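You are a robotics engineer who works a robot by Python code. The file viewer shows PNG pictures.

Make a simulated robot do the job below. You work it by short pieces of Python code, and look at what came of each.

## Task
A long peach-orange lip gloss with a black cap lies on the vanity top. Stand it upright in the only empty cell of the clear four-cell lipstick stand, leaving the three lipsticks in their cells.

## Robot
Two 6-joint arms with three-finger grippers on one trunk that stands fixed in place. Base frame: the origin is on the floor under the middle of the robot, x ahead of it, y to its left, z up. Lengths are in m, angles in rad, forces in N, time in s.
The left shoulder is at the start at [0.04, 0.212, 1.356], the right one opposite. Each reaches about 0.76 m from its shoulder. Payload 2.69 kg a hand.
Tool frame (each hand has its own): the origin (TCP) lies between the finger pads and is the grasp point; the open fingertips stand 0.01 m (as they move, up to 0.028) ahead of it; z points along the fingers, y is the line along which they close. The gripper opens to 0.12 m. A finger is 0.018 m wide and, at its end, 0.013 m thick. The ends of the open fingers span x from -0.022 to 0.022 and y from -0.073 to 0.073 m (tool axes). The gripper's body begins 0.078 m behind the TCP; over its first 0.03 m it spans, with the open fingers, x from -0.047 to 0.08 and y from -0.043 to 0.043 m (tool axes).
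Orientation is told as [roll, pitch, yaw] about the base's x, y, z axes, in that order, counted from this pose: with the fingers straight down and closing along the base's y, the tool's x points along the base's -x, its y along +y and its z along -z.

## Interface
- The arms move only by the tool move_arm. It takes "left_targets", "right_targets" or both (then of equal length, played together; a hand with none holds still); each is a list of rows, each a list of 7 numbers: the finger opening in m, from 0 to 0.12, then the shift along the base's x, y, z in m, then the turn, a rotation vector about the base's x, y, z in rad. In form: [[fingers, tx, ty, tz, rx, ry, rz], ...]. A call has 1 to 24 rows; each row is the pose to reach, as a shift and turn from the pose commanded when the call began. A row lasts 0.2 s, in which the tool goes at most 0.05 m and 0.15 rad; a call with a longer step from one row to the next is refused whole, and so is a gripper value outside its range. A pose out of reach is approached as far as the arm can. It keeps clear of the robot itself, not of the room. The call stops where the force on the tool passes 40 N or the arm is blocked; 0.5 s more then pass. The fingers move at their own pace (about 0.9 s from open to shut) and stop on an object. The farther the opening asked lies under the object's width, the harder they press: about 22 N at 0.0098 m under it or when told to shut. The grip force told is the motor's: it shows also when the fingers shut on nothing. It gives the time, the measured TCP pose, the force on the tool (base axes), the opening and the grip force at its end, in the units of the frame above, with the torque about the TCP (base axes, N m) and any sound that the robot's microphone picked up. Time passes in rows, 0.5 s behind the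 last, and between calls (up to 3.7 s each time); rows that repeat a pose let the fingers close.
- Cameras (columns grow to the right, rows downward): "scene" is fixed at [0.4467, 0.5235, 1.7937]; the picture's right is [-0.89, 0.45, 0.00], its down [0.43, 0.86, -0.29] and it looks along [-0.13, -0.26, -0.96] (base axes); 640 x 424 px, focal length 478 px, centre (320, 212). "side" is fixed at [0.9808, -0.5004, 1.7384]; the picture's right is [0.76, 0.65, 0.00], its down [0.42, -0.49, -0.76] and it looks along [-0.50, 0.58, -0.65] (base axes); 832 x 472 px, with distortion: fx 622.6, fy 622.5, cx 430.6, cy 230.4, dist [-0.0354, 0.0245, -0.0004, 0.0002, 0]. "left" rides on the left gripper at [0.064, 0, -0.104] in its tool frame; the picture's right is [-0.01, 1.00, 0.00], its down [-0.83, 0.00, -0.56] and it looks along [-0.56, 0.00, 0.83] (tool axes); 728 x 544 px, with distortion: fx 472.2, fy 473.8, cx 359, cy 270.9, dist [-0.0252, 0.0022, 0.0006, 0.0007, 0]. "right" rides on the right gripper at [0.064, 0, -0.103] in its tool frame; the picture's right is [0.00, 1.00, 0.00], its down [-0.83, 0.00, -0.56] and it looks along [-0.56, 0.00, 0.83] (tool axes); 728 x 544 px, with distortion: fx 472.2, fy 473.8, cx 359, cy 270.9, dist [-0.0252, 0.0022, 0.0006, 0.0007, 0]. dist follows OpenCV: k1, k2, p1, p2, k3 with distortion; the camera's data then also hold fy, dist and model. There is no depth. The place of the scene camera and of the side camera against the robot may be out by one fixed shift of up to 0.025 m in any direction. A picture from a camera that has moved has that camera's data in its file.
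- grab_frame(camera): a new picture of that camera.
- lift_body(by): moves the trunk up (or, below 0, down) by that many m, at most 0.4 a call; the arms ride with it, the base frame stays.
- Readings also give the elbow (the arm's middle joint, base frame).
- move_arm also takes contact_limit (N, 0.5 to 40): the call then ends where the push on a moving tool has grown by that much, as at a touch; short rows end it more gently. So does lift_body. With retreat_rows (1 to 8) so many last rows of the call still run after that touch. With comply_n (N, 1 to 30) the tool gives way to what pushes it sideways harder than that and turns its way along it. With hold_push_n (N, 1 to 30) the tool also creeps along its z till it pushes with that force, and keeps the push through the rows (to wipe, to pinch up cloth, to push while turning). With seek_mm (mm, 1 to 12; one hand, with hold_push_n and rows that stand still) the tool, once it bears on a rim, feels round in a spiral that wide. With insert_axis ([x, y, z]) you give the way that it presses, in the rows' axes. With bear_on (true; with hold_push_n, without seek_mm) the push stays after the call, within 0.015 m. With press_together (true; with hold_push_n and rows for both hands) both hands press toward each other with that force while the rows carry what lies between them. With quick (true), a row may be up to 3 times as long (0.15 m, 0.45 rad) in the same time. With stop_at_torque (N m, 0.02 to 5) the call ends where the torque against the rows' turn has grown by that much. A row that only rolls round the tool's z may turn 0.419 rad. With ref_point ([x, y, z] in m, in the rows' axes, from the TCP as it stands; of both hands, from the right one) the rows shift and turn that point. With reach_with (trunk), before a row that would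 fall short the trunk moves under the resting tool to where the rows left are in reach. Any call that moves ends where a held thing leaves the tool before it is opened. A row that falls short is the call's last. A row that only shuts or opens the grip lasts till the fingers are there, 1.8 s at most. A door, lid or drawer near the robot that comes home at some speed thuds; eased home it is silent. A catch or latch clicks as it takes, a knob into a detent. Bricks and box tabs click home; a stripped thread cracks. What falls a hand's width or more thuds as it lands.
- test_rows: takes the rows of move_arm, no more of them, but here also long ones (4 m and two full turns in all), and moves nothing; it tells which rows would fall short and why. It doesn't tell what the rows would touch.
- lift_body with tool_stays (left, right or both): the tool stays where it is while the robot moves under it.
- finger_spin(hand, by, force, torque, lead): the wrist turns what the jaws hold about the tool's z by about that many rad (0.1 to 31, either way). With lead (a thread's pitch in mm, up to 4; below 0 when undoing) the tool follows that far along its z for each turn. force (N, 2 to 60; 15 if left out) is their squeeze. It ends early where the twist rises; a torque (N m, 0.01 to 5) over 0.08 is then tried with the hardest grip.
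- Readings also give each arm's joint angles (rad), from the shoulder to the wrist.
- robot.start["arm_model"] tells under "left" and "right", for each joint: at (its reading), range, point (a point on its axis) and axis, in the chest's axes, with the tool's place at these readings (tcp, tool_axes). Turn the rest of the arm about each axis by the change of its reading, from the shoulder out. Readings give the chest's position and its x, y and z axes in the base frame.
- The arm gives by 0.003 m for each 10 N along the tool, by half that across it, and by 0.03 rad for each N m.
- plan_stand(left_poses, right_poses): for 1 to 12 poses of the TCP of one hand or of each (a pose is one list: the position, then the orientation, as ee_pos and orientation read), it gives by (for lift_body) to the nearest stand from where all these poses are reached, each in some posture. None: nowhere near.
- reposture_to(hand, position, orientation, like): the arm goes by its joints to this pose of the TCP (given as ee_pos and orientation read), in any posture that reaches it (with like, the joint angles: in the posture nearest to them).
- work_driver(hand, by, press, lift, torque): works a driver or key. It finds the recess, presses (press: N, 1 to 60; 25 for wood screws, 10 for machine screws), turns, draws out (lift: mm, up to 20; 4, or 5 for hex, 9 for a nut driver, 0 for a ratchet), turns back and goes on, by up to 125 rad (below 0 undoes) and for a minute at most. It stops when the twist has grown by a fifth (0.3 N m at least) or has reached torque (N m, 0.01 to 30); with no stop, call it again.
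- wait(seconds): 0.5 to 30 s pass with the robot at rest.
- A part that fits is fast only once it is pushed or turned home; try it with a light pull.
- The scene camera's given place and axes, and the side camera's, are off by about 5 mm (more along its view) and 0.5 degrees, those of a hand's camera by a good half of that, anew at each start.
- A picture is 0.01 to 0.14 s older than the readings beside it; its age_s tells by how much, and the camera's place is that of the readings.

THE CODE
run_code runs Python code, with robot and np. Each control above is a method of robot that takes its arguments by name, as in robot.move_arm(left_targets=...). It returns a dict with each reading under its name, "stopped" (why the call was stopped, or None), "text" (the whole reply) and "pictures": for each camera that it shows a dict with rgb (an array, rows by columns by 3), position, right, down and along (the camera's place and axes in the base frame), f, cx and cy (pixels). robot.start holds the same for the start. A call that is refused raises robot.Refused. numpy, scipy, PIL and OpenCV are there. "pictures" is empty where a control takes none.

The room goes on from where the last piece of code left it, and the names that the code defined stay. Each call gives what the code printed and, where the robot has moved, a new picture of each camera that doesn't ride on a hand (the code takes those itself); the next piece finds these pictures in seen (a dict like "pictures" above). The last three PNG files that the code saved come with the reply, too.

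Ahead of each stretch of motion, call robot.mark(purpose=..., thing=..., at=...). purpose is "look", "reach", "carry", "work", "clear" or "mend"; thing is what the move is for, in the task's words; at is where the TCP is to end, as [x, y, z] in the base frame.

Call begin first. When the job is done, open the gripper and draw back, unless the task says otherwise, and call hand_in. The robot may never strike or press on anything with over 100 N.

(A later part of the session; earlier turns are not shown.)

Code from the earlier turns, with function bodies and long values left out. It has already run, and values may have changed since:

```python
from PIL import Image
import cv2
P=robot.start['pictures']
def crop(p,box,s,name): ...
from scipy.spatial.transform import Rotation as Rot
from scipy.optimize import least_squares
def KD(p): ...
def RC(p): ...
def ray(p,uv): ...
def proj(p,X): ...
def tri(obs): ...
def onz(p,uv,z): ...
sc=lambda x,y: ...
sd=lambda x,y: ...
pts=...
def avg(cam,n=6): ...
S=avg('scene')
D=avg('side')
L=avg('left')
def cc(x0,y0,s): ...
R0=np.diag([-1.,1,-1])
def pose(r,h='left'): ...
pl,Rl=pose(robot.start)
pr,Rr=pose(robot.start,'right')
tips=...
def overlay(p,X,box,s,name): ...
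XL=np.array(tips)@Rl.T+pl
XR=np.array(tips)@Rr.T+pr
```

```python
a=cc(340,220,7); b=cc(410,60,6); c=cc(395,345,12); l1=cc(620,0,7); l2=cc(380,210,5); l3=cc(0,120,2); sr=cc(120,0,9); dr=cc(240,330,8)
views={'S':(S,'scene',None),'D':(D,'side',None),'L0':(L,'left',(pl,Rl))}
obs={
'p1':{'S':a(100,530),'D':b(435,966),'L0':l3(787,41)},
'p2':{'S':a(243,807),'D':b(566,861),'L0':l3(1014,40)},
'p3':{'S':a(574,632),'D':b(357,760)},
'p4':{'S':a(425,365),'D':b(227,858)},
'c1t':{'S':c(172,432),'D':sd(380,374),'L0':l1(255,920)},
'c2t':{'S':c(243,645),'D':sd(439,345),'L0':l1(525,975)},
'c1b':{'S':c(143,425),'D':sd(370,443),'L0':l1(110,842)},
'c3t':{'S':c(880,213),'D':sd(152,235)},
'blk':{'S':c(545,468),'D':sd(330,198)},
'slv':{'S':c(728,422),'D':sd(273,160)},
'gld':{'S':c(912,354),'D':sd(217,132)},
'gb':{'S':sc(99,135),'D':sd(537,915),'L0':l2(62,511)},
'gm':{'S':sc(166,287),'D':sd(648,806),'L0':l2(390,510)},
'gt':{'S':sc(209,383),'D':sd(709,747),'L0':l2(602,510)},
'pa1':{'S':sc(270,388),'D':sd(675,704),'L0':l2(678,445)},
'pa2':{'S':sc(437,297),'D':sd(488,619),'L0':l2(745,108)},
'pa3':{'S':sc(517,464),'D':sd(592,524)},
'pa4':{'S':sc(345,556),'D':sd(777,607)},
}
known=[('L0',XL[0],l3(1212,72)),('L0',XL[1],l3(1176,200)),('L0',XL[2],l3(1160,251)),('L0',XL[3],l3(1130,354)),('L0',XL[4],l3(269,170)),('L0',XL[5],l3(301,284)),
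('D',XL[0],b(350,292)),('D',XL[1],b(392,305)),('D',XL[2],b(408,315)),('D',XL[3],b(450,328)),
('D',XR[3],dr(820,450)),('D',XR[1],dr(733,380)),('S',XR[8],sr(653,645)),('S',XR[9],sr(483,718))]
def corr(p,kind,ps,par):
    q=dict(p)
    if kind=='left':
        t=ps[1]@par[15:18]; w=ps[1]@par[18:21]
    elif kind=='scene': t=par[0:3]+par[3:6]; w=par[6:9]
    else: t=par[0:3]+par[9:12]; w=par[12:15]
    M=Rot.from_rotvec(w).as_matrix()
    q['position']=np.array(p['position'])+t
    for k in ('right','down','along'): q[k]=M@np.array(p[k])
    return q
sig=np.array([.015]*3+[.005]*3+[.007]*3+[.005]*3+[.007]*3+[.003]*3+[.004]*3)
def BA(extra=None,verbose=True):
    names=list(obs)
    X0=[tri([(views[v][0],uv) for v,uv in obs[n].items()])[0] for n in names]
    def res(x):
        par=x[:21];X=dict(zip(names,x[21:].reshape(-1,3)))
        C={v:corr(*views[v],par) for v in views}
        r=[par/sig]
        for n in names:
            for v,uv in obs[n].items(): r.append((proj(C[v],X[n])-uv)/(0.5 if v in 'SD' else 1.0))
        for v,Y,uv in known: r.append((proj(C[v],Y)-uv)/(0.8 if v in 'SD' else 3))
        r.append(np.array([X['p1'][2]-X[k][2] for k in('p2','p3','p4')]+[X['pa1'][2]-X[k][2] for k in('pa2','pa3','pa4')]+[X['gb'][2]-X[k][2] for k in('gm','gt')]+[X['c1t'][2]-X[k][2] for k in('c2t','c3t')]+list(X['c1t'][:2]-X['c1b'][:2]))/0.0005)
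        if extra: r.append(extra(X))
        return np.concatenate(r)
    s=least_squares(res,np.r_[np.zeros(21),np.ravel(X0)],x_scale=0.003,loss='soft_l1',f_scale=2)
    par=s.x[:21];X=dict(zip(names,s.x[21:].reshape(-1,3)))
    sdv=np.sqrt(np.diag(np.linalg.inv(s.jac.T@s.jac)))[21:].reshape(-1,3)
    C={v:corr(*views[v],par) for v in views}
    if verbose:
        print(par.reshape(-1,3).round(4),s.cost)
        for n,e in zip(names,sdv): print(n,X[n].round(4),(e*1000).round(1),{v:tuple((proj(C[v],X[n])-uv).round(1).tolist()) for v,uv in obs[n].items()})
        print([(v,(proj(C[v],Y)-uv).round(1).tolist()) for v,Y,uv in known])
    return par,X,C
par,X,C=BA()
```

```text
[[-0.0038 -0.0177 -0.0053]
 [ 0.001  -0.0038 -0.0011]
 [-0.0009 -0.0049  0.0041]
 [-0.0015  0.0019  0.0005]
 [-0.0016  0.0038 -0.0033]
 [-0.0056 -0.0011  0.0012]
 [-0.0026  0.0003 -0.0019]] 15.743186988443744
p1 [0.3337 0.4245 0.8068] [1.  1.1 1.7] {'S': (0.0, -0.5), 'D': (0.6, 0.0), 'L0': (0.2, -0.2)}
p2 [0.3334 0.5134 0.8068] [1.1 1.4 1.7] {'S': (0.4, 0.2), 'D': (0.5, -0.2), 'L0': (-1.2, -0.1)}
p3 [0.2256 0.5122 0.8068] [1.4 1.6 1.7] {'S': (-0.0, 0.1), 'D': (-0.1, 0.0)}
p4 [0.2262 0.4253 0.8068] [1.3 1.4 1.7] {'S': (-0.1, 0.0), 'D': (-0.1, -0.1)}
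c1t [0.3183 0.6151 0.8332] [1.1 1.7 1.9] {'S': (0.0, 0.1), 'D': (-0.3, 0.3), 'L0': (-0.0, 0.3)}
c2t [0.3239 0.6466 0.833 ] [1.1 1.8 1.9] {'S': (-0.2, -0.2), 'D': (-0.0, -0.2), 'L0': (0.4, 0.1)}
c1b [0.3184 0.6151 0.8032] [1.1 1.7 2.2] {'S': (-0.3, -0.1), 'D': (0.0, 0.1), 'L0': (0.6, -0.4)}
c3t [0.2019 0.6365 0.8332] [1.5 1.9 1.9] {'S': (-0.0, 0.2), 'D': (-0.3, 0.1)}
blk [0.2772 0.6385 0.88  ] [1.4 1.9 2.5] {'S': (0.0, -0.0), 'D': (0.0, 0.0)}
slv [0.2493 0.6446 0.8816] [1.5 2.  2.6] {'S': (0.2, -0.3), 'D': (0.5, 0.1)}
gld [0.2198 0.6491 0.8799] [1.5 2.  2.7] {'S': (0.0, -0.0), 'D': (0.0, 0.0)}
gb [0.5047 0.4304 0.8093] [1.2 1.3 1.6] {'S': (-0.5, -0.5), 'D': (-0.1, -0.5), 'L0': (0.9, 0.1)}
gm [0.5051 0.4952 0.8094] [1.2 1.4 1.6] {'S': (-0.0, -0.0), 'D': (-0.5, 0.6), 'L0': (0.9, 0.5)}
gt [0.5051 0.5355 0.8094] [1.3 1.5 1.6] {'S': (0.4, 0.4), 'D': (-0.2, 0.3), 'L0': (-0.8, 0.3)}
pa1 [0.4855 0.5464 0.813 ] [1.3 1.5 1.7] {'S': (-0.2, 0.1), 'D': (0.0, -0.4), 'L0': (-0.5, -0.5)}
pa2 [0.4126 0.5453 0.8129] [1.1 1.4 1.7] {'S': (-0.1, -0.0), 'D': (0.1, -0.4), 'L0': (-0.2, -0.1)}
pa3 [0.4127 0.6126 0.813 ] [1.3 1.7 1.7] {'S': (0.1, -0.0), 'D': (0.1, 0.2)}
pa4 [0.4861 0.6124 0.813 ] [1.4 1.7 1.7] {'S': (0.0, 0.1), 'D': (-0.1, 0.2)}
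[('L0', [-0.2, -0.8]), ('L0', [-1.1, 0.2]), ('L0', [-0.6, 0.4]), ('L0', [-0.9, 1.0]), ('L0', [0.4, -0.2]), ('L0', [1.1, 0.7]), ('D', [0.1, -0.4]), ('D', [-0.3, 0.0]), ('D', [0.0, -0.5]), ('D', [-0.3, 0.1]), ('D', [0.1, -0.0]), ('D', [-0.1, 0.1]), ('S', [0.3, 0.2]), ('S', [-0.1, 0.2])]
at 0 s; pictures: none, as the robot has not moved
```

```python
AM=robot.start['arm_model']['left']
q0=np.array(AM['at']);rng=np.array(AM['range']);PT=np.array(AM['point']);AX=np.array(AM['axis'])
def fk(q,cz=1.356,pts=False):
    R=np.eye(3);t=np.zeros(3);out=[]
    for i in range(7):
        out.append(R@PT[i]+t+[0.0009,0,cz])
        if i==2: continue
        M=Rot.from_rotvec(AX[i]/np.linalg.norm(AX[i])*(q[i]-q0[i])).as_matrix()
        t=t+R@(PT[i]-M@PT[i]);R=R@M
    p=R@np.array(AM['tcp'])+t+[0.0009,0,cz];Rt=R@np.array(AM['tool_axes']).T
    return (p,Rt,np.array(out)) if pts else (p,Rt)
idx=[0,1,3,4,5,6]
def ik(p,R,cz,qs):
    def f(x):
        q=np.zeros(7);q[idx]=x;pp,RR=fk(q,cz)
        return np.r_[pp-p,0.2*Rot.from_matrix(RR@R.T).as_rotvec()]
    s=least_squares(f,np.clip(np.array(qs)[idx],rng[idx,0]+1e-4,rng[idx,1]-1e-4),bounds=(rng[idx,0],rng[idx,1]))
    q=np.zeros(7);q[idx]=s.x;return q,np.linalg.norm(s.fun)
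for e in [0.035,0.2,0.3,0.4,0.5,0.6,0.7,0.8,0.9]:
    q=q0.copy();q[3]=e;o=fk(q,pts=True)[2];print(e,np.linalg.norm(o[5]-o[1]).round(4))
def Rg(tilt): return (Rot.from_rotvec([0,-np.radians(tilt),0])*Rot.from_euler('z',-np.pi/2)).as_matrix()@R0
def Rp(phi,pitch=0):
    z=np.array([-np.sin(np.radians(phi)),np.cos(np.radians(phi)),0]);x=np.array([0,0,1.]);return np.c_[x,np.cross(z,x),z]
def eul(R): return Rot.from_matrix(R@R0.T).as_euler('xyz')
np.set_printoptions(suppress=True,linewidth=160)
for cz in [1.056,1.10]:
  for tilt in [6,8,10,12,14]:
    for y in [0.495,0.51]:
        R=Rg(tilt);p=np.array([0.505,y,0.81])-0.024*R[:,2]
        q,e=ik(p,R,cz,[1,0.7,0,1,0.5,-1.5,0]);print(cz,tilt,y,q.round(2),round(e,4))
for cz in [1.056,1.10,1.15]:
  for phi in [0,20,30,40,50,60,80]:
    R=Rp(phi);p=np.array([0.3054,0.6337,0.88])-0.024*R[:,2]
    for qs in ([1,0.7,0,1,1.5,-1.5,0],[1,0.7,0,1,-1.5,-1.5,0]):
        q,e=ik(p,R,cz,qs);o=fk(q,cz,True)[2]
        if e<0.02: print(cz,phi,q.round(2),round(e,4),'elbow',o[3].round(3),'wrist',o[5].round(3))
```

```text
0.035 0.533
0.2 0.535
0.3 0.5344
0.4 0.5326
0.5 0.5294
0.6 0.5249
0.7 0.5191
0.8 0.5121
0.9 0.5038
1.056 6 0.495 [ 1.21  0.6   0.    0.65  0.26 -1.82 -2.05] 0.0
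1.056 6 0.51 [ 1.31  0.61  0.    0.47  0.21 -1.73 -2.12] 0.0
1.056 8 0.495 [ 1.15  0.62  0.    0.76  0.33 -1.84 -2.03] 0.0
1.056 8 0.51 [ 1.22  0.63  0.    0.63  0.29 -1.78 -2.08] 0.0
1.056 10 0.495 [ 1.09  0.64  0.    0.85  0.39 -1.85 -2.  ] 0.0
1.056 10 0.51 [ 1.15  0.66  0.    0.74  0.36 -1.8  -2.05] 0.0
1.056 12 0.495 [ 1.04  0.67  0.    0.93  0.45 -1.85 -1.97] 0.0
1.056 12 0.51 [ 1.09  0.68  0.    0.83  0.42 -1.81 -2.02] 0.0
1.056 14 0.495 [ 0.99  0.69  0.    1.    0.5  -1.84 -1.94] 0.0
1.056 14 0.51 [ 1.04  0.7   0.    0.91  0.48 -1.8  -1.99] 0.0
1.1 6 0.495 [ 1.13  0.6   0.    0.61  0.3  -1.72 -2.05] 0.0
1.1 6 0.51 [ 1.24  0.61  0.    0.4   0.24 -1.61 -2.12] 0.0
1.1 8 0.495 [ 1.07  0.62  0.    0.73  0.36 -1.74 -2.02] 0.0
1.1 8 0.51 [ 1.14  0.63  0.    0.59  0.33 -1.67 -2.09] 0.0
1.1 10 0.495 [ 1.01  0.64  0.    0.82  0.42 -1.74 -1.99] 0.0
1.1 10 0.51 [ 1.06  0.65  0.    0.7   0.39 -1.69 -2.05] 0.0
1.1 12 0.495 [ 0.95  0.66  0.    0.9   0.47 -1.74 -1.97] 0.0
1.1 12 0.51 [ 1.    0.67  0.    0.8   0.45 -1.7  -2.02] 0.0
1.1 14 0.495 [ 0.9   0.68  0.    0.97  0.53 -1.73 -1.94] 0.0
1.1 14 0.51 [ 0.95  0.69  0.    0.88  0.51 -1.69 -1.99] 0.0
1.056 0 [0.   0.79 0.   1.87 2.34 1.78 1.36] 0.0 elbow [0.069 0.42  0.849] wrist [0.305 0.389 0.88 ]
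1.056 0 [ 0.    0.79  0.    1.86 -0.8  -1.78 -1.78] 0.0 elbow [0.069 0.42  0.849] wrist [0.305 0.389 0.88 ]
1.056 20 [ 0.37  0.59  0.    1.46 -1.08 -1.84 -1.85] 0.0 elbow [0.154 0.374 0.838] wrist [0.389 0.404 0.88 ]
1.056 20 [ 0.37  0.59  0.    1.46 -1.08 -1.84 -1.85] 0.0 elbow [0.154 0.374 0.838] wrist [0.389 0.404 0.88 ]
1.056 30 [ 0.55  0.54  0.    1.18 -1.18 -1.89 -1.78] 0.0 elbow [0.196 0.362 0.856] wrist [0.428 0.422 0.88 ]
1.056 30 [ 0.55  0.54  0.    1.18 -1.18 -1.89 -1.78] 0.0 elbow [0.196 0.362 0.856] wrist [0.428 0.422 0.88 ]
1.056 40 [ 0.78  0.51  0.    0.78 -1.24 -1.91 -1.62] 0.0 elbow [0.241 0.354 0.894] wrist [0.462 0.446 0.88 ]
1.056 50 [ 1.09  0.5   0.    0.21 -1.26 -1.89 -1.34] 0.0121 elbow [0.282 0.352 0.962] wrist [0.48  0.466 0.886]
1.1 0 [-0.01  0.69  0.    1.74  2.25  1.68  1.45] 0.0 elbow [0.065 0.398 0.873] wrist [0.305 0.389 0.88 ]
1.1 0 [-0.01  0.69  0.    1.74 -0.89 -1.68 -1.69] 0.0 elbow [0.065 0.398 0.873] wrist [0.305 0.389 0.88 ]
1.1 20 [ 0.35  0.53  0.    1.33 -1.1  -1.79 -1.71] 0.0 elbow [0.153 0.361 0.872] wrist [0.389 0.404 0.88 ]
1.1 20 [ 0.35  0.53  0.    1.33 -1.1  -1.79 -1.71] 0.0 elbow [0.153 0.361 0.872] wrist [0.389 0.404 0.88 ]
1.1 30 [ 0.55  0.5   0.    1.02 -1.16 -1.84 -1.62] 0.0 elbow [0.198 0.351 0.894] wrist [0.428 0.422 0.88 ]
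1.1 30 [ 0.55  0.5   0.    1.02 -1.16 -1.84 -1.62] 0.0 elbow [0.198 0.351 0.894] wrist [0.428 0.422 0.88 ]
1.1 40 [ 0.85  0.47  0.    0.47 -1.21 -1.84 -1.38] 0.0 elbow [0.256 0.345 0.949] wrist [0.462 0.446 0.88 ]
1.1 40 [ 0.85  0.47  0.    0.47 -1.21 -1.84 -1.38] 0.0 elbow [0.256 0.345 0.949] wrist [0.462 0.446 0.88 ]
1.15 0 [-0.01  0.58  0.    1.57  2.15  1.57  1.58] 0.0 elbow [0.067 0.374 0.905] wrist [0.305 0.389 0.88 ]
1.15 0 [-0.01  0.58  0.    1.57 -0.99 -1.57 -1.56] 0.0 elbow [0.067 0.374 0.905] wrist [0.305 0.389 0.88 ]
1.15 20 [ 0.36  0.47  0.    1.12 -1.12 -1.72 -1.53] 0.0 elbow [0.158 0.346 0.916] wrist [0.389 0.404 0.88 ]
1.15 20 [ 0.36  0.47  0.    1.12 -1.12 -1.72 -1.53] 0.0 elbow [0.158 0.346 0.916] wrist [0.389 0.404 0.88 ]
1.15 30 [ 0.6   0.45  0.    0.74 -1.17 -1.76 -1.39] 0.0 elbow [0.212 0.338 0.947] wrist [0.428 0.422 0.88 ]
1.15 30 [ 0.6   0.45  0.    0.74 -1.17 -1.76 -1.39] 0.0 elbow [0.212 0.338 0.947] wrist [0.428 0.422 0.88 ]
1.15 40 [ 0.9   0.44  0.    0.21 -1.18 -1.74 -1.16] 0.0123 elbow [0.266 0.336 1.006] wrist [0.449 0.438 0.889]
1.15 40 [ 0.9   0.44  0.    0.21 -1.18 -1.74 -1.16] 0.0123 elbow [0.266 0.336 1.006] wrist [0.449 0.438 0.889]
at 0 s; pictures: none, as the robot has not moved
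```

```python
def row(w,p,R,p0,Rb): return [float(w)]+list(map(float,p-p0))+list(map(float,Rot.from_matrix(R@Rb.T).as_rotvec()))
for cz in [1.08,1.11,1.14]:
  for tilt in [4,6,8,10]:
    R=Rg(tilt);p=np.array([0.505,0.511,0.81+1.356-cz])-0.022*R[:,2]
    r=robot.test_rows(left_targets=[row(.05,p,R,pl,Rl)])
    print(cz,tilt,ik(p,R,1.356,[1,0.7,0,1,0.5,-1.5,0])[0].round(2),r['text'])
```

```text
1.08 4 [ 1.39  0.59  0.    0.21  0.14 -1.56 -2.15] left hand would fall short: row 1 (row 1: joint 1, 4 at its end (1 is at the shoulder); short by 0.038 m and 0.227 rad; no clear posture reaches the last pose from here; it does with the tool turned by [0.192, -0.192, 0.017] rad about the base axes; with reach_with the robot looks for a place from which the rows are in reach)
1.08 6 [ 1.27  0.61  0.    0.42  0.23 -1.66 -2.12] left hand would fall short: row 1 (row 1: joint 1, 4 at its end (1 is at the shoulder); short by 0.033 m and 0.192 rad; another posture of the arm reaches the last pose; with reach_with the robot looks for a place from which the rows are in reach)
1.08 8 [ 1.17  0.63  0.    0.6   0.31 -1.71 -2.09] left hand would fall short: row 1 (row 1: joint 4 at its end (1 is at the shoulder); short by 0.028 m and 0.157 rad; another posture of the arm reaches the last pose; with reach_with the robot looks for a place from which the rows are in reach)
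1.08 10 [ 1.1   0.65  0.    0.71  0.38 -1.73 -2.06] every row is in reach
1.11 4 [ 1.33  0.59  0.    0.21  0.17 -1.5  -2.15] left hand would fall short: row 1 (row 1: joint 1, 4 at its end (1 is at the shoulder); short by 0.05 m and 0.297 rad; no clear posture reaches the last pose from here; it does with the tool turned by [0.192, -0.192, 0.017] rad about the base axes; with reach_with the robot looks for a place from which the rows are in reach)
1.11 6 [ 1.27  0.6   0.    0.3   0.22 -1.53 -2.14] every row is in reach
1.11 8 [ 1.13  0.62  0.    0.54  0.32 -1.62 -2.1 ] every row is in reach
1.11 10 [ 1.06  0.64  0.    0.67  0.39 -1.65 -2.06] every row is in reach
1.14 4 [ 1.26  0.58  0.    0.21  0.21 -1.43 -2.14] left hand would fall short: row 1 (row 1: the arm is stretched; short by 0.01 m and 0.052 rad; no clear posture reaches the last pose from here; it does with the tool turned by [0.192, -0.192, 0.017] rad about the base axes; with reach_with the robot looks for a place from which the rows are in reach)
1.14 6 [ 1.26  0.59  0.    0.21  0.23 -1.42 -2.15] every row is in reach
1.14 8 [ 1.13  0.61  0.    0.42  0.32 -1.51 -2.12] every row is in reach
1.14 10 [ 1.03  0.63  0.    0.59  0.4  -1.55 -2.08] every row is in reach
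at 0 s; pictures: scene, side
```

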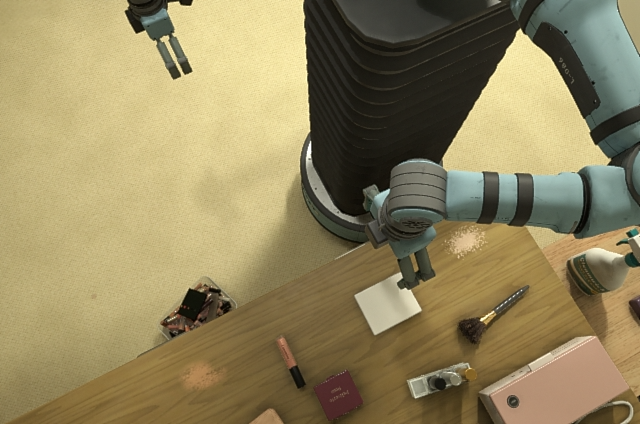

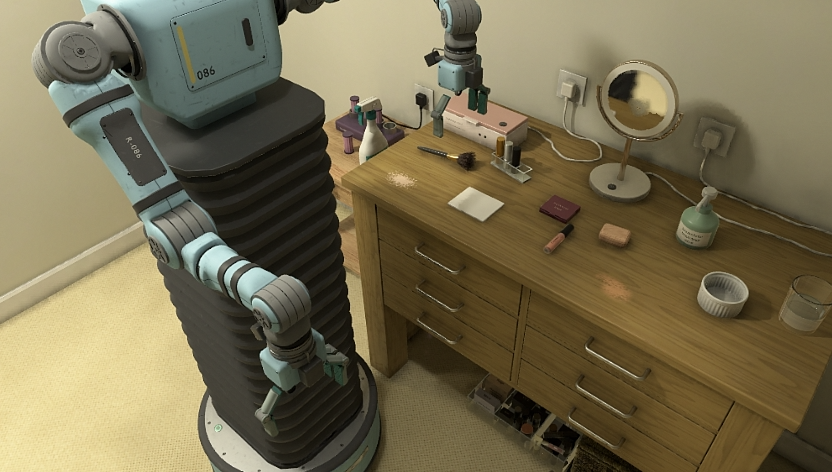

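```python
def prof(n,ramp=2):
    v=np.array([min(1,(i+1)/(ramp+1),(n-i)/(ramp+1)) for i in range(n)]);return np.cumsum(v)/v.sum()
def line(p0,Ra,p1,Rb,w0,w1,n,ramp=2):
    rv=Rot.from_matrix(Rb@Ra.T).as_rotvec()
    return [[float(w0+(w1-w0)*s)]+list(map(float,(p1-p0)*s))+list(map(float,rv*s)) for s in prof(n,ramp)]
RG=Rg(9)
pg=np.array([0.505,0.511,0.81])-0.024*RG[:,2]
ph=pg-0.06*RG[:,2]
p1=ph+[0,0,0.23]
rows=line(pl,Rl,p1,RG,0.12,0.04,14)
t=robot.test_rows(left_targets=rows);print(t['text'],pg,ph,p1)
if 'every row' in t['text']:
    robot.mark(purpose='reach',thing='peach-orange lip gloss',at=list(map(float,pg)))
    r=robot.move_arm(left_targets=rows);print(r['text'])
    L1=avg('left');ps1=pose(r);S1=avg('scene');D1=avg('side')
    Image.fromarray(L1['rgb']).save('a.png')
```

```text
left hand would fall short: row 7, 8, 9 (row 7: joint 5 at its end (1 is at the shoulder); short by 0.011 m and 0.07 rad; another posture of the arm reaches the last pose; with reach_with the robot looks for a place from which the rows are in reach) [0.50124557 0.511      0.83370452] [0.4918595  0.511      0.89296582] [0.4918595  0.511      1.12296582]
at 0 s; pictures: scene, side
```

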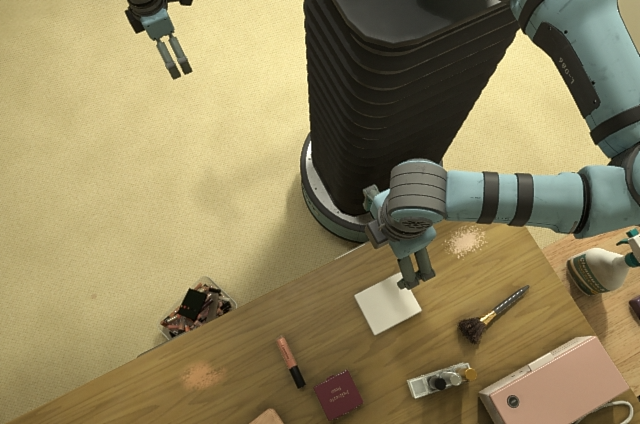

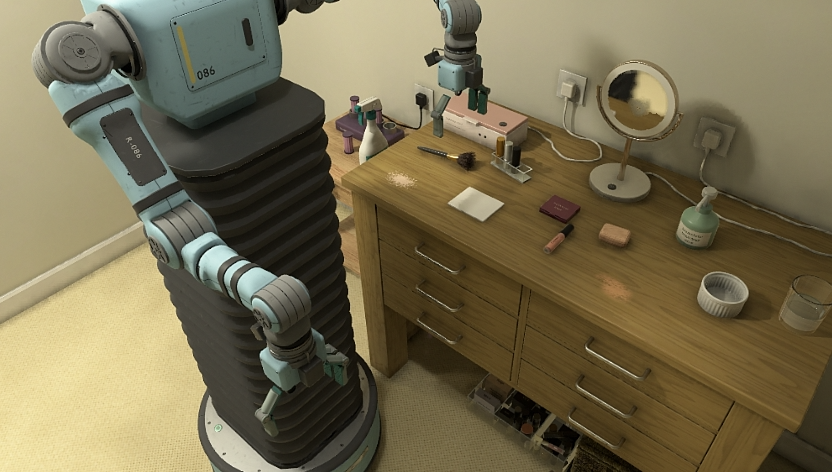

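```python
def track(rows,p0,Ra,cz,q,show=True):
    out=[]
    for rw in rows:
        p=p0+rw[1:4];R=Rot.from_rotvec(rw[4:]).as_matrix()@Ra
        q,e=ik(p,R,cz,q);o=fk(q,cz,True)[2];out.append(q)
        if show: print(p.round(3),q.round(2),round(e,4),'el',o[3].round(3),'wr',o[5].round(3))
    return out
track(rows,pl,Rl,1.356,q0)
q1,e=ik(p1,RG,1.356,[1,0.7,0,1,0.5,-1.5,0]);print(q1,e)
def jpath(qa,qb,cz,pa,Ra,pb,Rb,w0,w1,n,ramp=2):
    ss=np.linspace(0,1,200);F=[fk(qa+(qb-qa)*s,cz) for s in ss]
    d=[0]+[max(np.linalg.norm(F[i+1][0]-F[i][0])/0.05,Rot.from_matrix(F[i+1][1]@F[i][1].T).magnitude()/0.15) for i in range(199)]
    d=np.cumsum(d);print('min rows',d[-1]);rows=[]
    for u in prof(n,ramp):
        s=np.interp(u*d[-1],d,ss);p,R=fk(qa+(qb-qa)*s,cz)
        p=p+(1-s)*(pa-F[0][0])+s*(pb-F[-1][0])
        rows.append(row(w0+(w1-w0)*u,p,R,pa,Ra))
    rows[-1]=row(w1,pb,Rb,pa,Ra);return rows
rows=jpath(q0,q1,1.356,pl,Rl,p1,RG,0.12,0.04,15)
track(rows,pl,Rl,1.356,q0)
print(robot.test_rows(left_targets=rows)['text'])
```

```text
[0.282 0.401 1.073] [-0.12  1.39  0.    2.12  1.35 -1.56  0.5 ] 0.0 el [0.062 0.5   1.301] wr [0.281 0.4   1.294]
[0.294 0.407 1.076] [ 0.    1.27  0.    2.07  1.29 -1.71  0.35] 0.0 el [0.068 0.492 1.27 ] wr [0.291 0.405 1.297]
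[0.312 0.417 1.08 ] [ 0.13  1.16  0.    2.    1.21 -1.84  0.14] 0.0 el [0.083 0.48  1.242] wr [0.307 0.413 1.301]
[0.33  0.426 1.085] [ 0.23  1.07  0.    1.92  1.13 -1.93 -0.08] 0.0 el [0.1   0.469 1.226] wr [0.322 0.421 1.305]
[0.348 0.436 1.089] [ 0.32  1.    0.    1.83  1.05 -1.98 -0.3 ] 0.0 el [0.117 0.459 1.215] wr [0.337 0.429 1.309]
[0.366 0.445 1.093] [ 0.4   0.95  0.    1.75  0.98 -2.01 -0.51] 0.0011 el [0.133 0.451 1.211] wr [0.35  0.439 1.313]
[0.384 0.454 1.097] [ 0.47  0.91  0.    1.66  0.92 -2.01 -0.72] 0.0032 el [0.147 0.444 1.21 ] wr [0.363 0.449 1.316]
[0.402 0.464 1.102] [ 0.55  0.87  0.    1.56  0.84 -2.01 -0.94] 0.0041 el [0.164 0.436 1.21 ] wr [0.377 0.459 1.319]
[0.42  0.473 1.106] [ 0.65  0.82  0.    1.45  0.75 -2.01 -1.16] 0.0031 el [0.183 0.427 1.214] wr [0.393 0.468 1.323]
[0.438 0.483 1.11 ] [ 0.75  0.77  0.    1.31  0.64 -2.   -1.39] 0.0 el [0.205 0.416 1.222] wr [0.411 0.477 1.329]
[0.456 0.492 1.114] [ 0.85  0.74  0.    1.17  0.56 -1.96 -1.6 ] 0.0 el [0.222 0.409 1.234] wr [0.426 0.488 1.333]
[0.474 0.502 1.119] [ 0.96  0.7   0.    1.    0.48 -1.9  -1.82] 0.0 el [0.24  0.401 1.25 ] wr [0.442 0.499 1.337]
[0.486 0.508 1.122] [ 1.04  0.68  0.    0.87  0.42 -1.85 -1.97] 0.0 el [0.252 0.396 1.266] wr [0.452 0.507 1.339]
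[0.492 0.511 1.123] [ 1.09  0.67  0.    0.79  0.39 -1.82 -2.04] 0.0 el [0.258 0.394 1.275] wr [0.457 0.511 1.341]
[ 1.09436081  0.67018182  0.          0.78565323  0.38880393 -1.81543886 -2.04020396] 1.8903955120513587e-12
min rows 11.573924522134629
[0.287 0.407 1.074] [-0.19  1.49  0.    2.11  1.38 -1.42  0.52] 0.0 el [0.064 0.504 1.329] wr [0.28  0.404 1.295]
[0.309 0.426 1.08 ] [-0.13  1.45  0.    2.05  1.33 -1.45  0.4 ] 0.0 el [0.064 0.503 1.318] wr [0.288 0.418 1.3  ]
[0.339 0.457 1.091] [-0.02  1.38  0.    1.94  1.25 -1.48  0.19] 0.0 el [0.067 0.5   1.301] wr [0.3   0.44  1.307]
[0.366 0.491 1.102] [ 0.1   1.31  0.    1.82  1.16 -1.52 -0.04] 0.0 el [0.076 0.495 1.283] wr [0.312 0.463 1.314]
[0.389 0.524 1.112] [ 0.23  1.22  0.    1.68  1.05 -1.56 -0.31] 0.0 el [0.09  0.487 1.265] wr [0.325 0.488 1.319]
[0.407 0.55  1.117] [ 0.37  1.13  0.    1.54  0.95 -1.6  -0.58] 0.0 el [0.111 0.478 1.25 ] wr [0.338 0.509 1.322]
[0.421 0.565 1.117] [ 0.5   1.05  0.    1.41  0.85 -1.64 -0.84] 0.0 el [0.134 0.466 1.242] wr [0.353 0.524 1.323]
[0.434 0.57  1.115] [ 0.61  0.98  0.    1.29  0.76 -1.67 -1.07] 0.0 el [0.157 0.455 1.238] wr [0.368 0.532 1.323]
[0.445 0.568 1.114] [ 0.71  0.92  0.    1.19  0.68 -1.7  -1.27] 0.0 el [0.178 0.444 1.239] wr [0.384 0.536 1.323]
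[0.456 0.561 1.113] [ 0.8   0.86  0.    1.09  0.62 -1.73 -1.45] 0.0 el [0.197 0.434 1.242] wr [0.399 0.536 1.324]
[0.466 0.551 1.113] [ 0.88  0.81  0.    1.01  0.55 -1.75 -1.61] 0.0 el [0.215 0.424 1.248] wr [0.414 0.533 1.326]
[0.475 0.539 1.115] [ 0.96  0.76  0.    0.93  0.5  -1.77 -1.76] 0.0 el [0.231 0.414 1.256] wr [0.429 0.527 1.33 ]
[0.484 0.526 1.118] [ 1.03  0.71  0.    0.86  0.44 -1.8  -1.91] 0.0 el [0.245 0.404 1.265] wr [0.444 0.52  1.335]
[0.489 0.516 1.121] [ 1.07  0.68  0.    0.81  0.41 -1.81 -2.  ] 0.0 el [0.254 0.397 1.272] wr [0.453 0.514 1.339]
[0.492 0.511 1.123] [ 1.09  0.67  0.    0.79  0.39 -1.82 -2.04] 0.0 el [0.258 0.394 1.275] wr [0.457 0.511 1.341]
every row is in reach
at 0 s; pictures: scene, side
```

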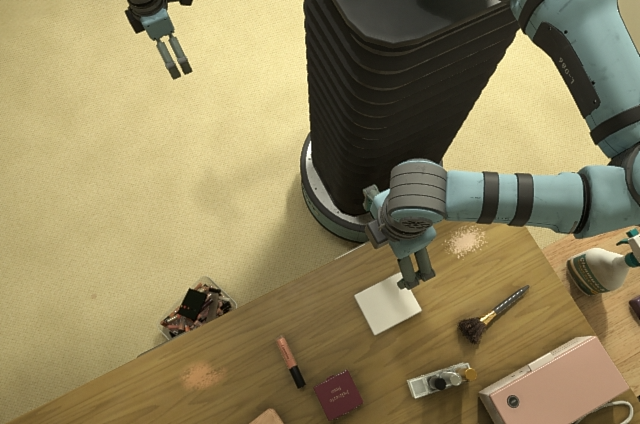

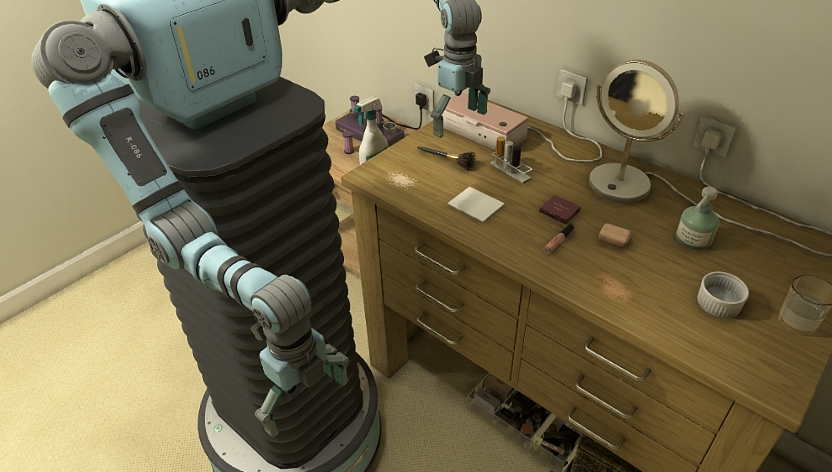

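```python
rows=(0.5*np.array(rows)+0.5*np.array(line(pl,Rl,p1,RG,0.12,0.04,15))).tolist()
t=robot.test_rows(left_targets=rows);print(t['text'])
if 'every row' in t['text']:
    robot.mark(purpose='reach',thing='peach-orange lip gloss',at=list(map(float,pg)))
    r=robot.move_arm(left_targets=rows);print(r['text'])
    L1=avg('left');ps1=pose(r);S1=avg('scene');D1=avg('side')
    Image.fromarray(L1['rgb']).save('a.png')
    Image.fromarray(avg('right',1)['rgb']).save('b.png')
```

```text
every row is in reach
clock: 3.7
left_ee_pos: [0.4911, 0.5103, 1.1212]
left_orientation: [0.156, -0.001, -1.572]
left_ft_force: [0.6, -0.2, 0.5]
left_torque: [0.02, -0.05, 0.0]
left_gripper_width: 0.0386
left_grip_force: 0.0
left_joint angles: [1.086, 0.67, 0.0, 0.799, 0.394, -1.822, -2.037]
left_elbow: [0.2529, 0.3935, 1.2739]
right_ee_pos: [0.4549, -0.2121, 0.9106]
right_orientation: [0.001, 0.0, 0.0]
right_ft_force: [-0.3, -0.8, -0.4]
right_torque: [0.04, -0.03, -0.03]
right_gripper_width: 0.1199
right_grip_force: 0.1
right_joint angles: [0.538, 0.0, 0.0, 1.199, 0.0, -1.737, 0.0]
right_elbow: [0.2121, -0.2102, 1.1195]
left joints allow a turn about the tool's z of: [0.873, -4.887]
trunk travel left (down, up): [-0.483, 0.014]
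chest position: [0.0009, 0.0001, 1.356]
chest axes: [[1.0, 0.0, -0.0002], [0.0, 1.0, -0.0002], [0.0002, 0.0002, 1.0]]
at 4 s; pictures: scene, side, a.png, b.png
```

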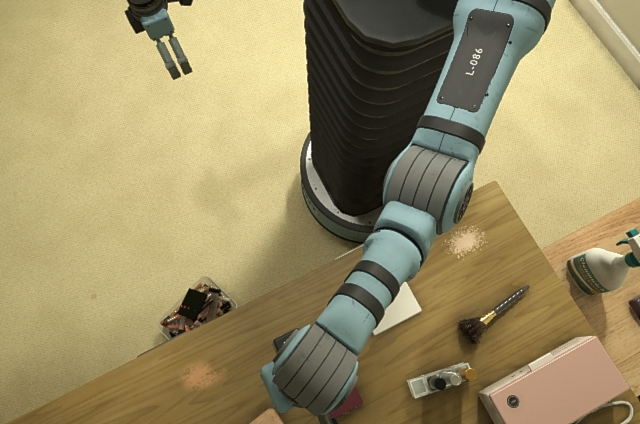

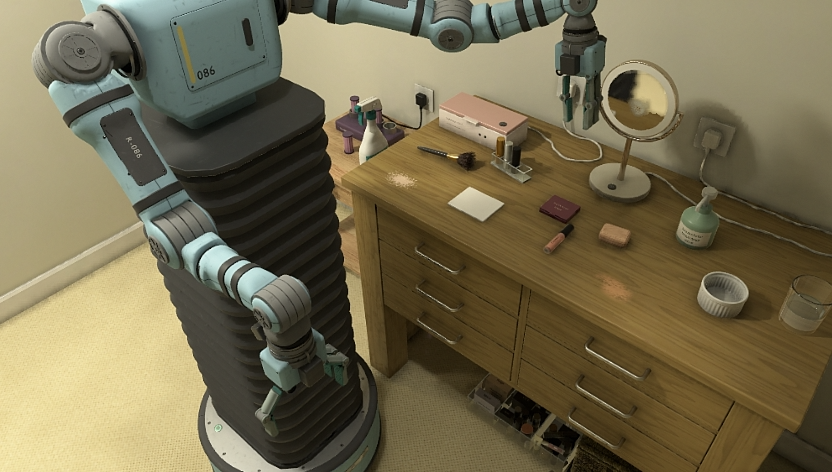

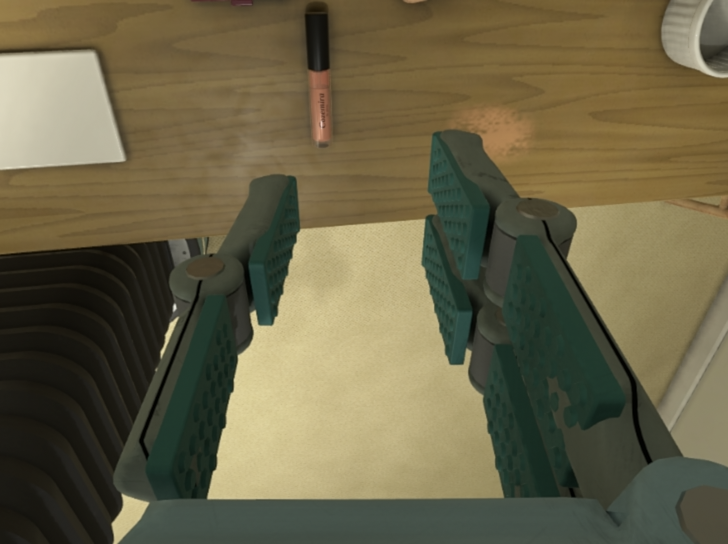

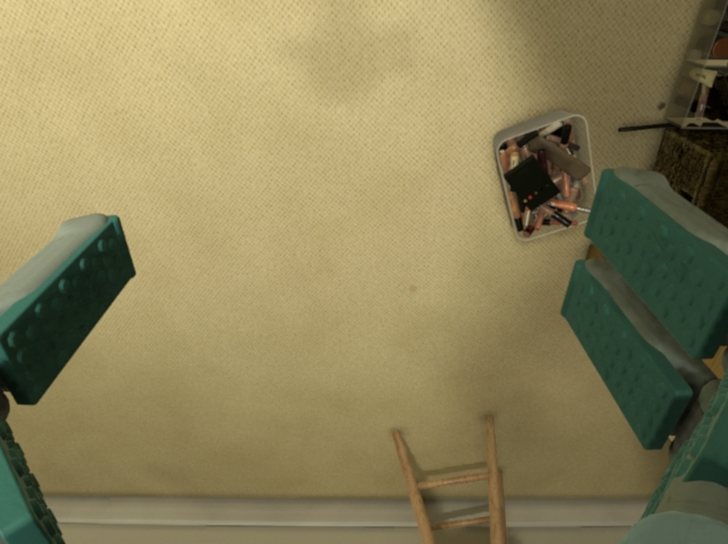

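```python
r=robot.lift_body(by=-0.23);print(r['text'])
L2=avg('left');ps2=pose(r);S2=avg('scene');D2=avg('side')
crop(L2,(200,0,560,300),4,'a.png')
crop(L1,(60,0,360,190),5,'b.png')
Image.fromarray(L2['rgb']).save('c.png')
```

```text
clock: 7.0
left_ee_pos: [0.4916, 0.5097, 0.8932]
left_orientation: [0.158, 0.001, -1.572]
left_ft_force: [-0.3, 0.5, 0.1]
left_torque: [0.02, 0.03, 0.01]
left_gripper_width: 0.0386
left_grip_force: 0.1
left_joint angles: [1.091, 0.67, 0.0, 0.794, 0.391, -1.82, -2.037]
left_elbow: [0.256, 0.3935, 1.043]
right_ee_pos: [0.4544, -0.2112, 0.6818]
right_orientation: [0.001, 0.0, 0.0]
right_ft_force: [-0.7, 0.3, 0.3]
right_torque: [0.0, 0.0, -0.03]
right_gripper_width: 0.1199
right_grip_force: 0.1
right_joint angles: [0.538, -0.002, 0.0, 1.203, -0.002, -1.74, 0.0]
right_elbow: [0.2152, -0.2124, 0.8897]
trunk travel left (down, up): [-0.253, 0.244]
chest position: [0.0001, 0.0001, 1.1266]
chest axes: [[1.0, 0.0, -0.0001], [0.0, 1.0, -0.0001], [0.0001, 0.0001, 1.0]]
at 7 s; pictures: scene, side, a.png, b.png, c.png
```

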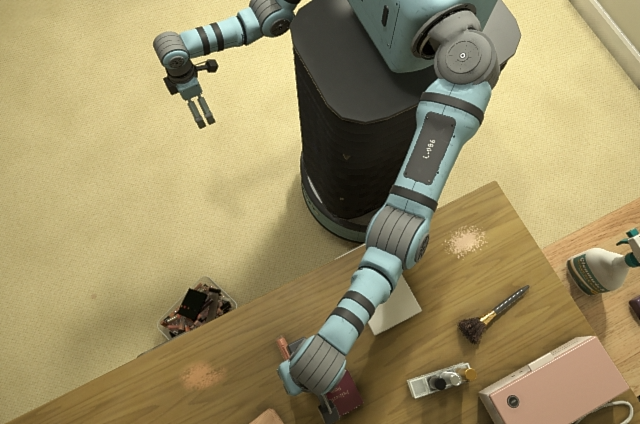

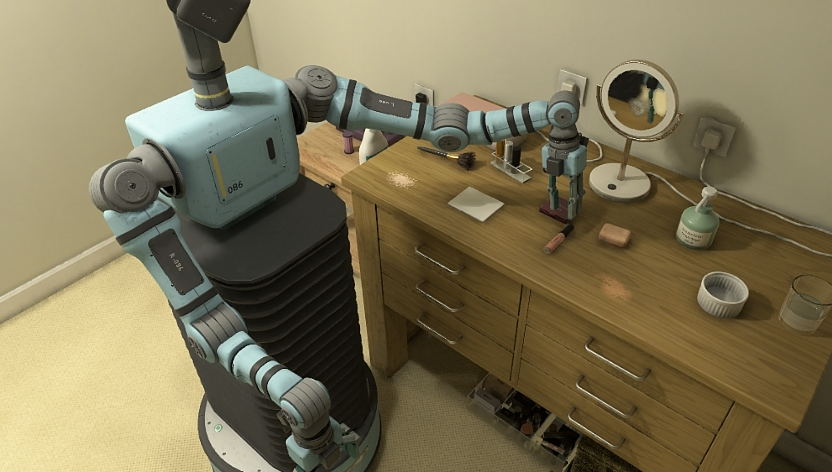

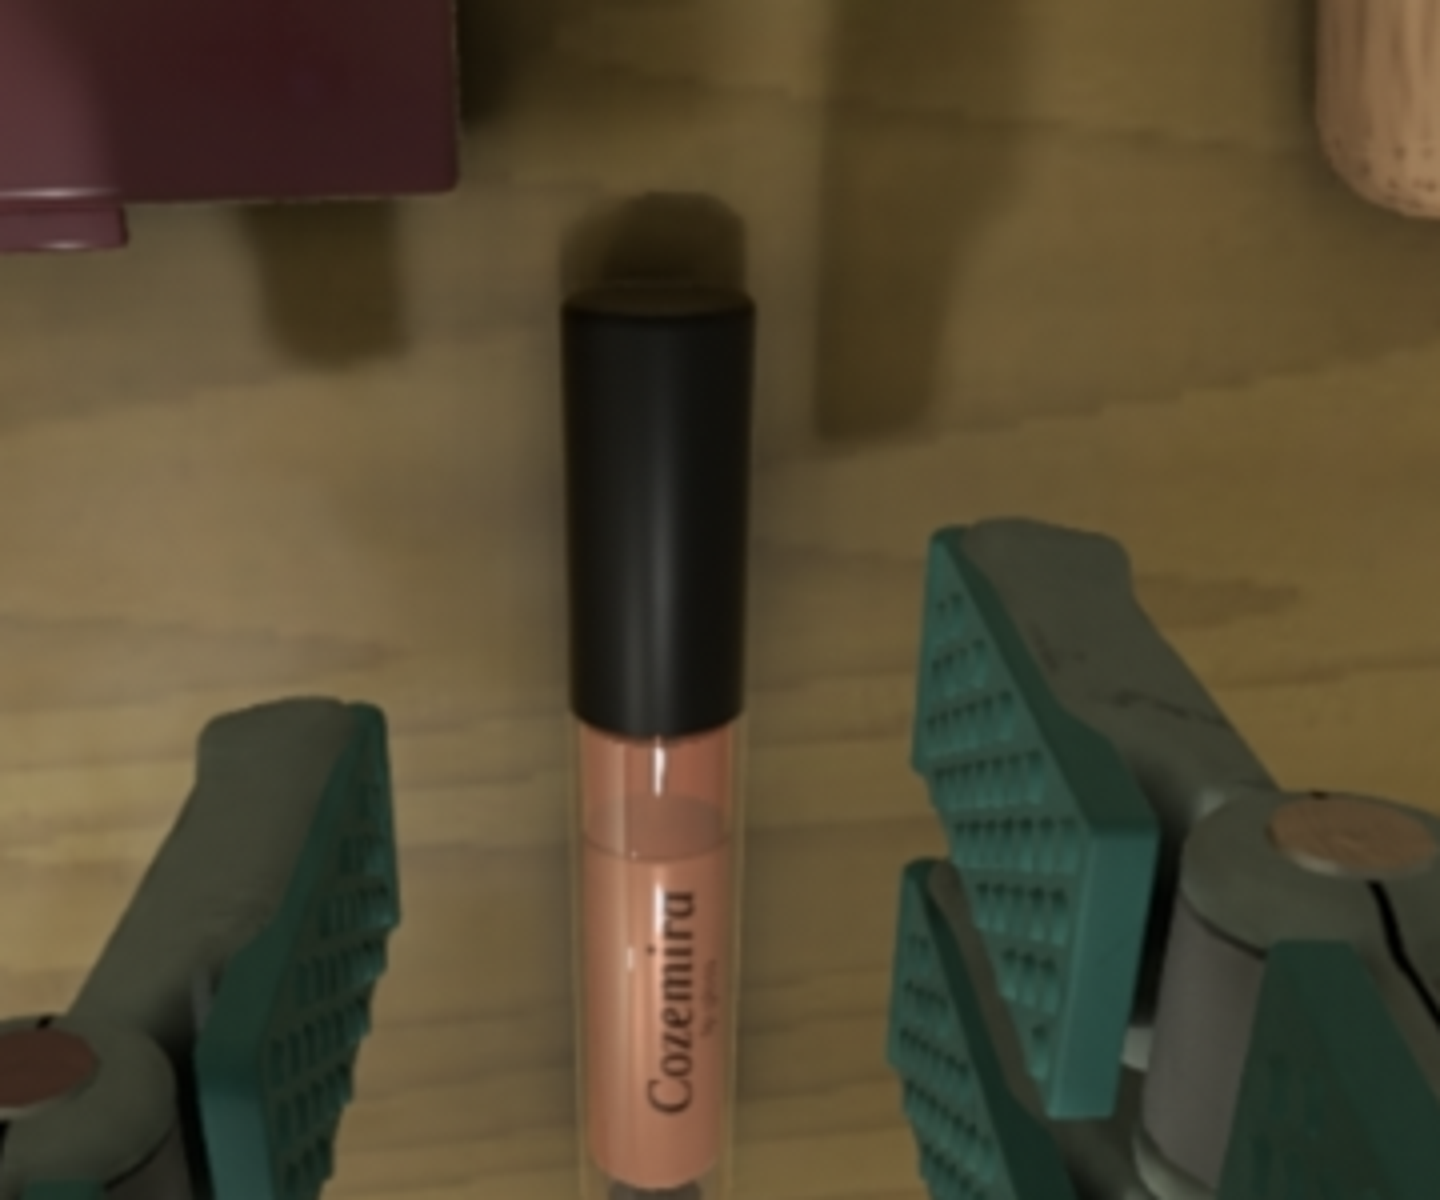

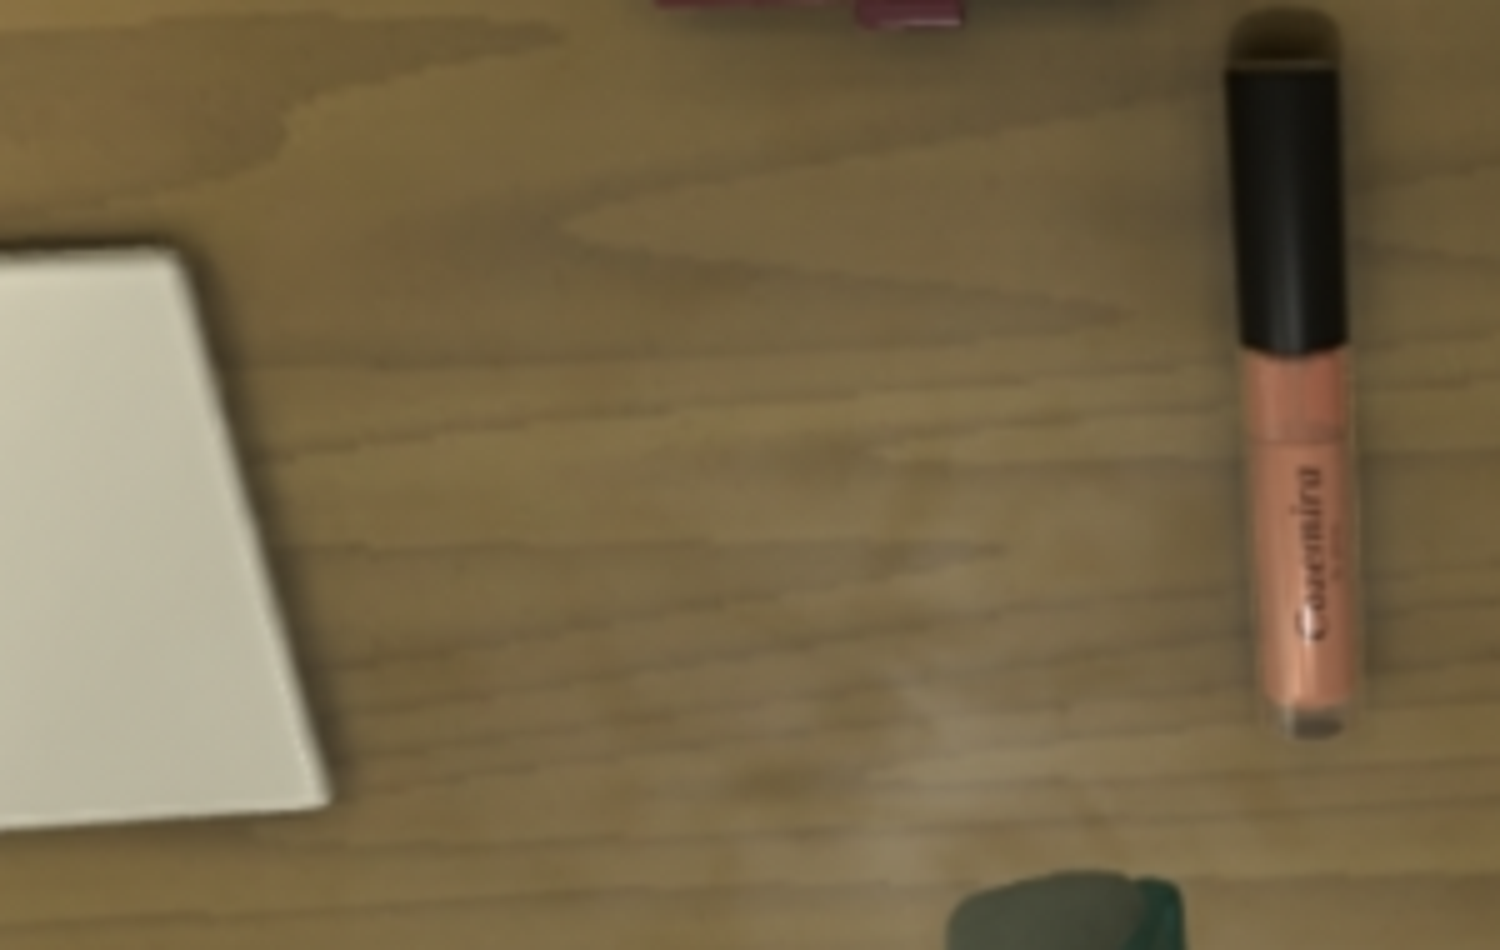

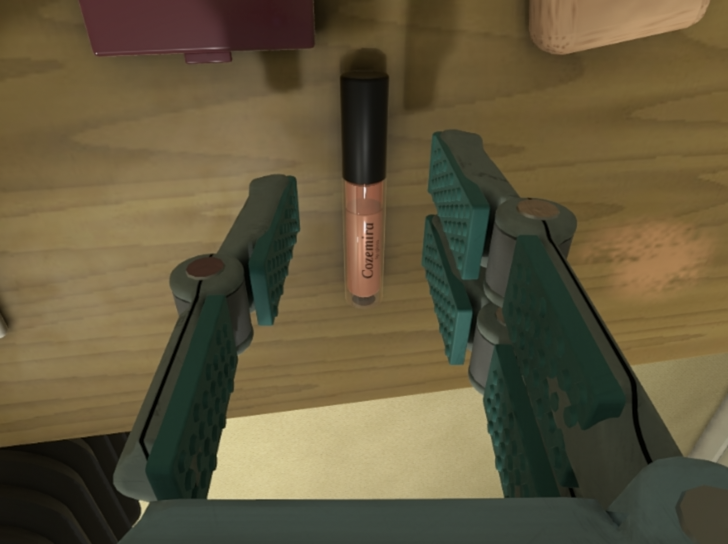

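```python
m1=cc(60,0,5);m2=cc(200,0,4)
views['L1']=(L1,'left',ps1);views['L2']=(L2,'left',ps2)
obs['p1']['L1']=m1(332,803);obs['p2']['L1']=m1(178,257);obs['gt']['L1']=m1(1282,66);obs['gm']['L1']=m1(1294,344);obs['gb']['L1']=m1(1312,725)
obs['gt']['L2']=m2(658,300);obs['gm']['L2']=m2(657,706);obs['pa1']['L2']=m2(456,188)
obs['C']={'L1':m1(1310,642),'L2':m2(669,1113)}
par,X,C=BA()
def tool_ray(Cv,ps,uv):
    o,d=ray(Cv,uv);return ps[1].T@(o-ps[0]),ps[1].T@d
for x,uv in [(0.022,(932,530)),(0.004,(912,768)),(-0.004,(905,862)),(-0.022,(887,1058)),(0.009,(383,706)),(-0.009,(400,922))]:
    o,d=tool_ray(C['L2'],ps2,m2(*uv));print((o+d*(x-o[0])/d[0]).round(4))
zc=X['gm'][2]
print('dia',np.linalg.norm(onz(C['L2'],m2(562,310),zc)-onz(C['L2'],m2(755,310),zc))*np.cos(np.radians(9.5)),np.linalg.norm(onz(C['L2'],m2(571,706),zc)-onz(C['L2'],m2(744,706),zc))*np.cos(np.radians(9.5)))
for k in ('gt','gm','gb'): print(k,(ps2[1].T@(X[k]-ps2[0])).round(4))
```

```text
[[-0.0018 -0.0176 -0.0116]
 [ 0.001  -0.0045  0.001 ]
 [-0.0026 -0.0008  0.005 ]
 [-0.0012  0.0025 -0.0022]
 [ 0.0016  0.01   -0.0022]
 [-0.0053 -0.0008  0.001 ]
 [-0.0014  0.0012  0.0021]] 26.88461634799291
p1 [0.3322 0.4236 0.8094] [0.6 0.6 1.1] {'S': (0.4, -0.0), 'D': (0.7, -0.2), 'L0': (0.2, -0.3), 'L1': (0.4, 1.3)}
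p2 [0.3323 0.5114 0.8094] [0.7 0.7 1.1] {'S': (0.5, 0.5), 'D': (0.6, -0.1), 'L0': (-1.7, -0.2), 'L1': (-0.2, 0.2)}
p3 [0.2249 0.5098 0.8095] [1.1 1.1 1.2] {'S': (0.1, 0.1), 'D': (-0.1, 0.3)}
p4 [0.2255 0.4234 0.8095] [1.1 1.  1.2] {'S': (0.0, 0.1), 'D': (-0.1, 0.1)}
c1t [0.3173 0.6118 0.837 ] [0.7 0.9 1.3] {'S': (0.1, 0.1), 'D': (-0.3, 0.1), 'L0': (-0.1, 0.3)}
c2t [0.323  0.6429 0.8369] [0.8 1.  1.3] {'S': (-0.2, -0.2), 'D': (-0.0, -0.2), 'L0': (0.4, 0.1)}
c1b [0.3174 0.6118 0.8073] [0.7 0.9 1.6] {'S': (-0.3, -0.0), 'D': (0.1, 0.0), 'L0': (0.4, -0.4)}
c3t [0.2017 0.633  0.8371] [1.2 1.2 1.4] {'S': (0.0, 0.2), 'D': (-0.2, 0.3)}
blk [0.2767 0.635  0.8835] [1.1 1.2 2.1] {'S': (0.0, -0.0), 'D': (0.1, 0.0)}
slv [0.2491 0.641  0.8853] [1.2 1.3 2.2] {'S': (0.2, -0.3), 'D': (0.5, 0.1)}
gld [0.2198 0.6454 0.8838] [1.3 1.3 2.3] {'S': (0.0, -0.0), 'D': (0.1, 0.0)}
gb [0.502  0.4284 0.8121] [0.7 0.7 1. ] {'S': (-0.4, -0.7), 'D': (-0.3, -0.9), 'L0': (0.5, 0.3), 'L1': (0.6, -0.5)}
gm [0.5023 0.4924 0.8122] [0.5 0.5 1. ] {'S': (0.1, -0.4), 'D': (-0.9, 0.3), 'L0': (0.3, 0.4), 'L1': (0.6, -0.8), 'L2': (0.1, -0.2)}
gt [0.5024 0.5323 0.8122] [0.5 0.5 1. ] {'S': (0.4, 0.1), 'D': (-0.5, 0.1), 'L0': (-1.4, 0.2), 'L1': (0.4, -0.1), 'L2': (0.1, -0.4)}
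pa1 [0.4839 0.543  0.8159] [0.5 0.5 1.1] {'S': (-0.7, -0.1), 'D': (0.0, -0.4), 'L0': (-1.4, 0.2), 'L2': (-0.4, -0.5)}
pa2 [0.4109 0.5428 0.8158] [0.8 0.8 1.2] {'S': (-0.1, 0.1), 'D': (0.0, -0.5), 'L0': (-0.4, -0.1)}
pa3 [0.411  0.6094 0.8159] [1.  1.  1.2] {'S': (0.1, 0.0), 'D': (0.1, 0.2)}
pa4 [0.4839 0.6092 0.8159] [1.  1.  1.2] {'S': (-0.0, 0.1), 'D': (-0.2, 0.1)}
C [0.5023 0.4447 0.8177] [0.7 1.7 2.8] {'L1': (1.0, -0.3), 'L2': (-0.5, 0.1)}
[('L0', [-0.1, -0.2]), ('L0', [-0.7, 0.6]), ('L0', [-0.1, 0.9]), ('L0', [-0.2, 1.4]), ('L0', [1.9, 1.6]), ('L0', [2.6, 2.2]), ('D', [0.7, -0.2]), ('D', [0.3, 0.2]), ('D', [0.6, -0.3]), ('D', [0.3, 0.2]), ('D', [-0.0, 0.4]), ('D', [-0.2, 0.5]), ('S', [-0.1, 0.4]), ('S', [-0.6, 0.4])]
[0.022  0.0145 0.0145]
[0.004  0.0151 0.0186]
[-0.004   0.0153  0.0199]
[-0.022   0.0154  0.0215]
[ 0.009  -0.0214  0.0182]
[-0.009  -0.0219  0.0204]
dia 0.017924415559827676 0.018031429097356794
gt [ 0.0225 -0.0021  0.0817]
gm [-0.0174 -0.0022  0.0817]
gb [-0.0814 -0.0024  0.0817]
at 7 s; pictures: none, as the robot has not moved
```

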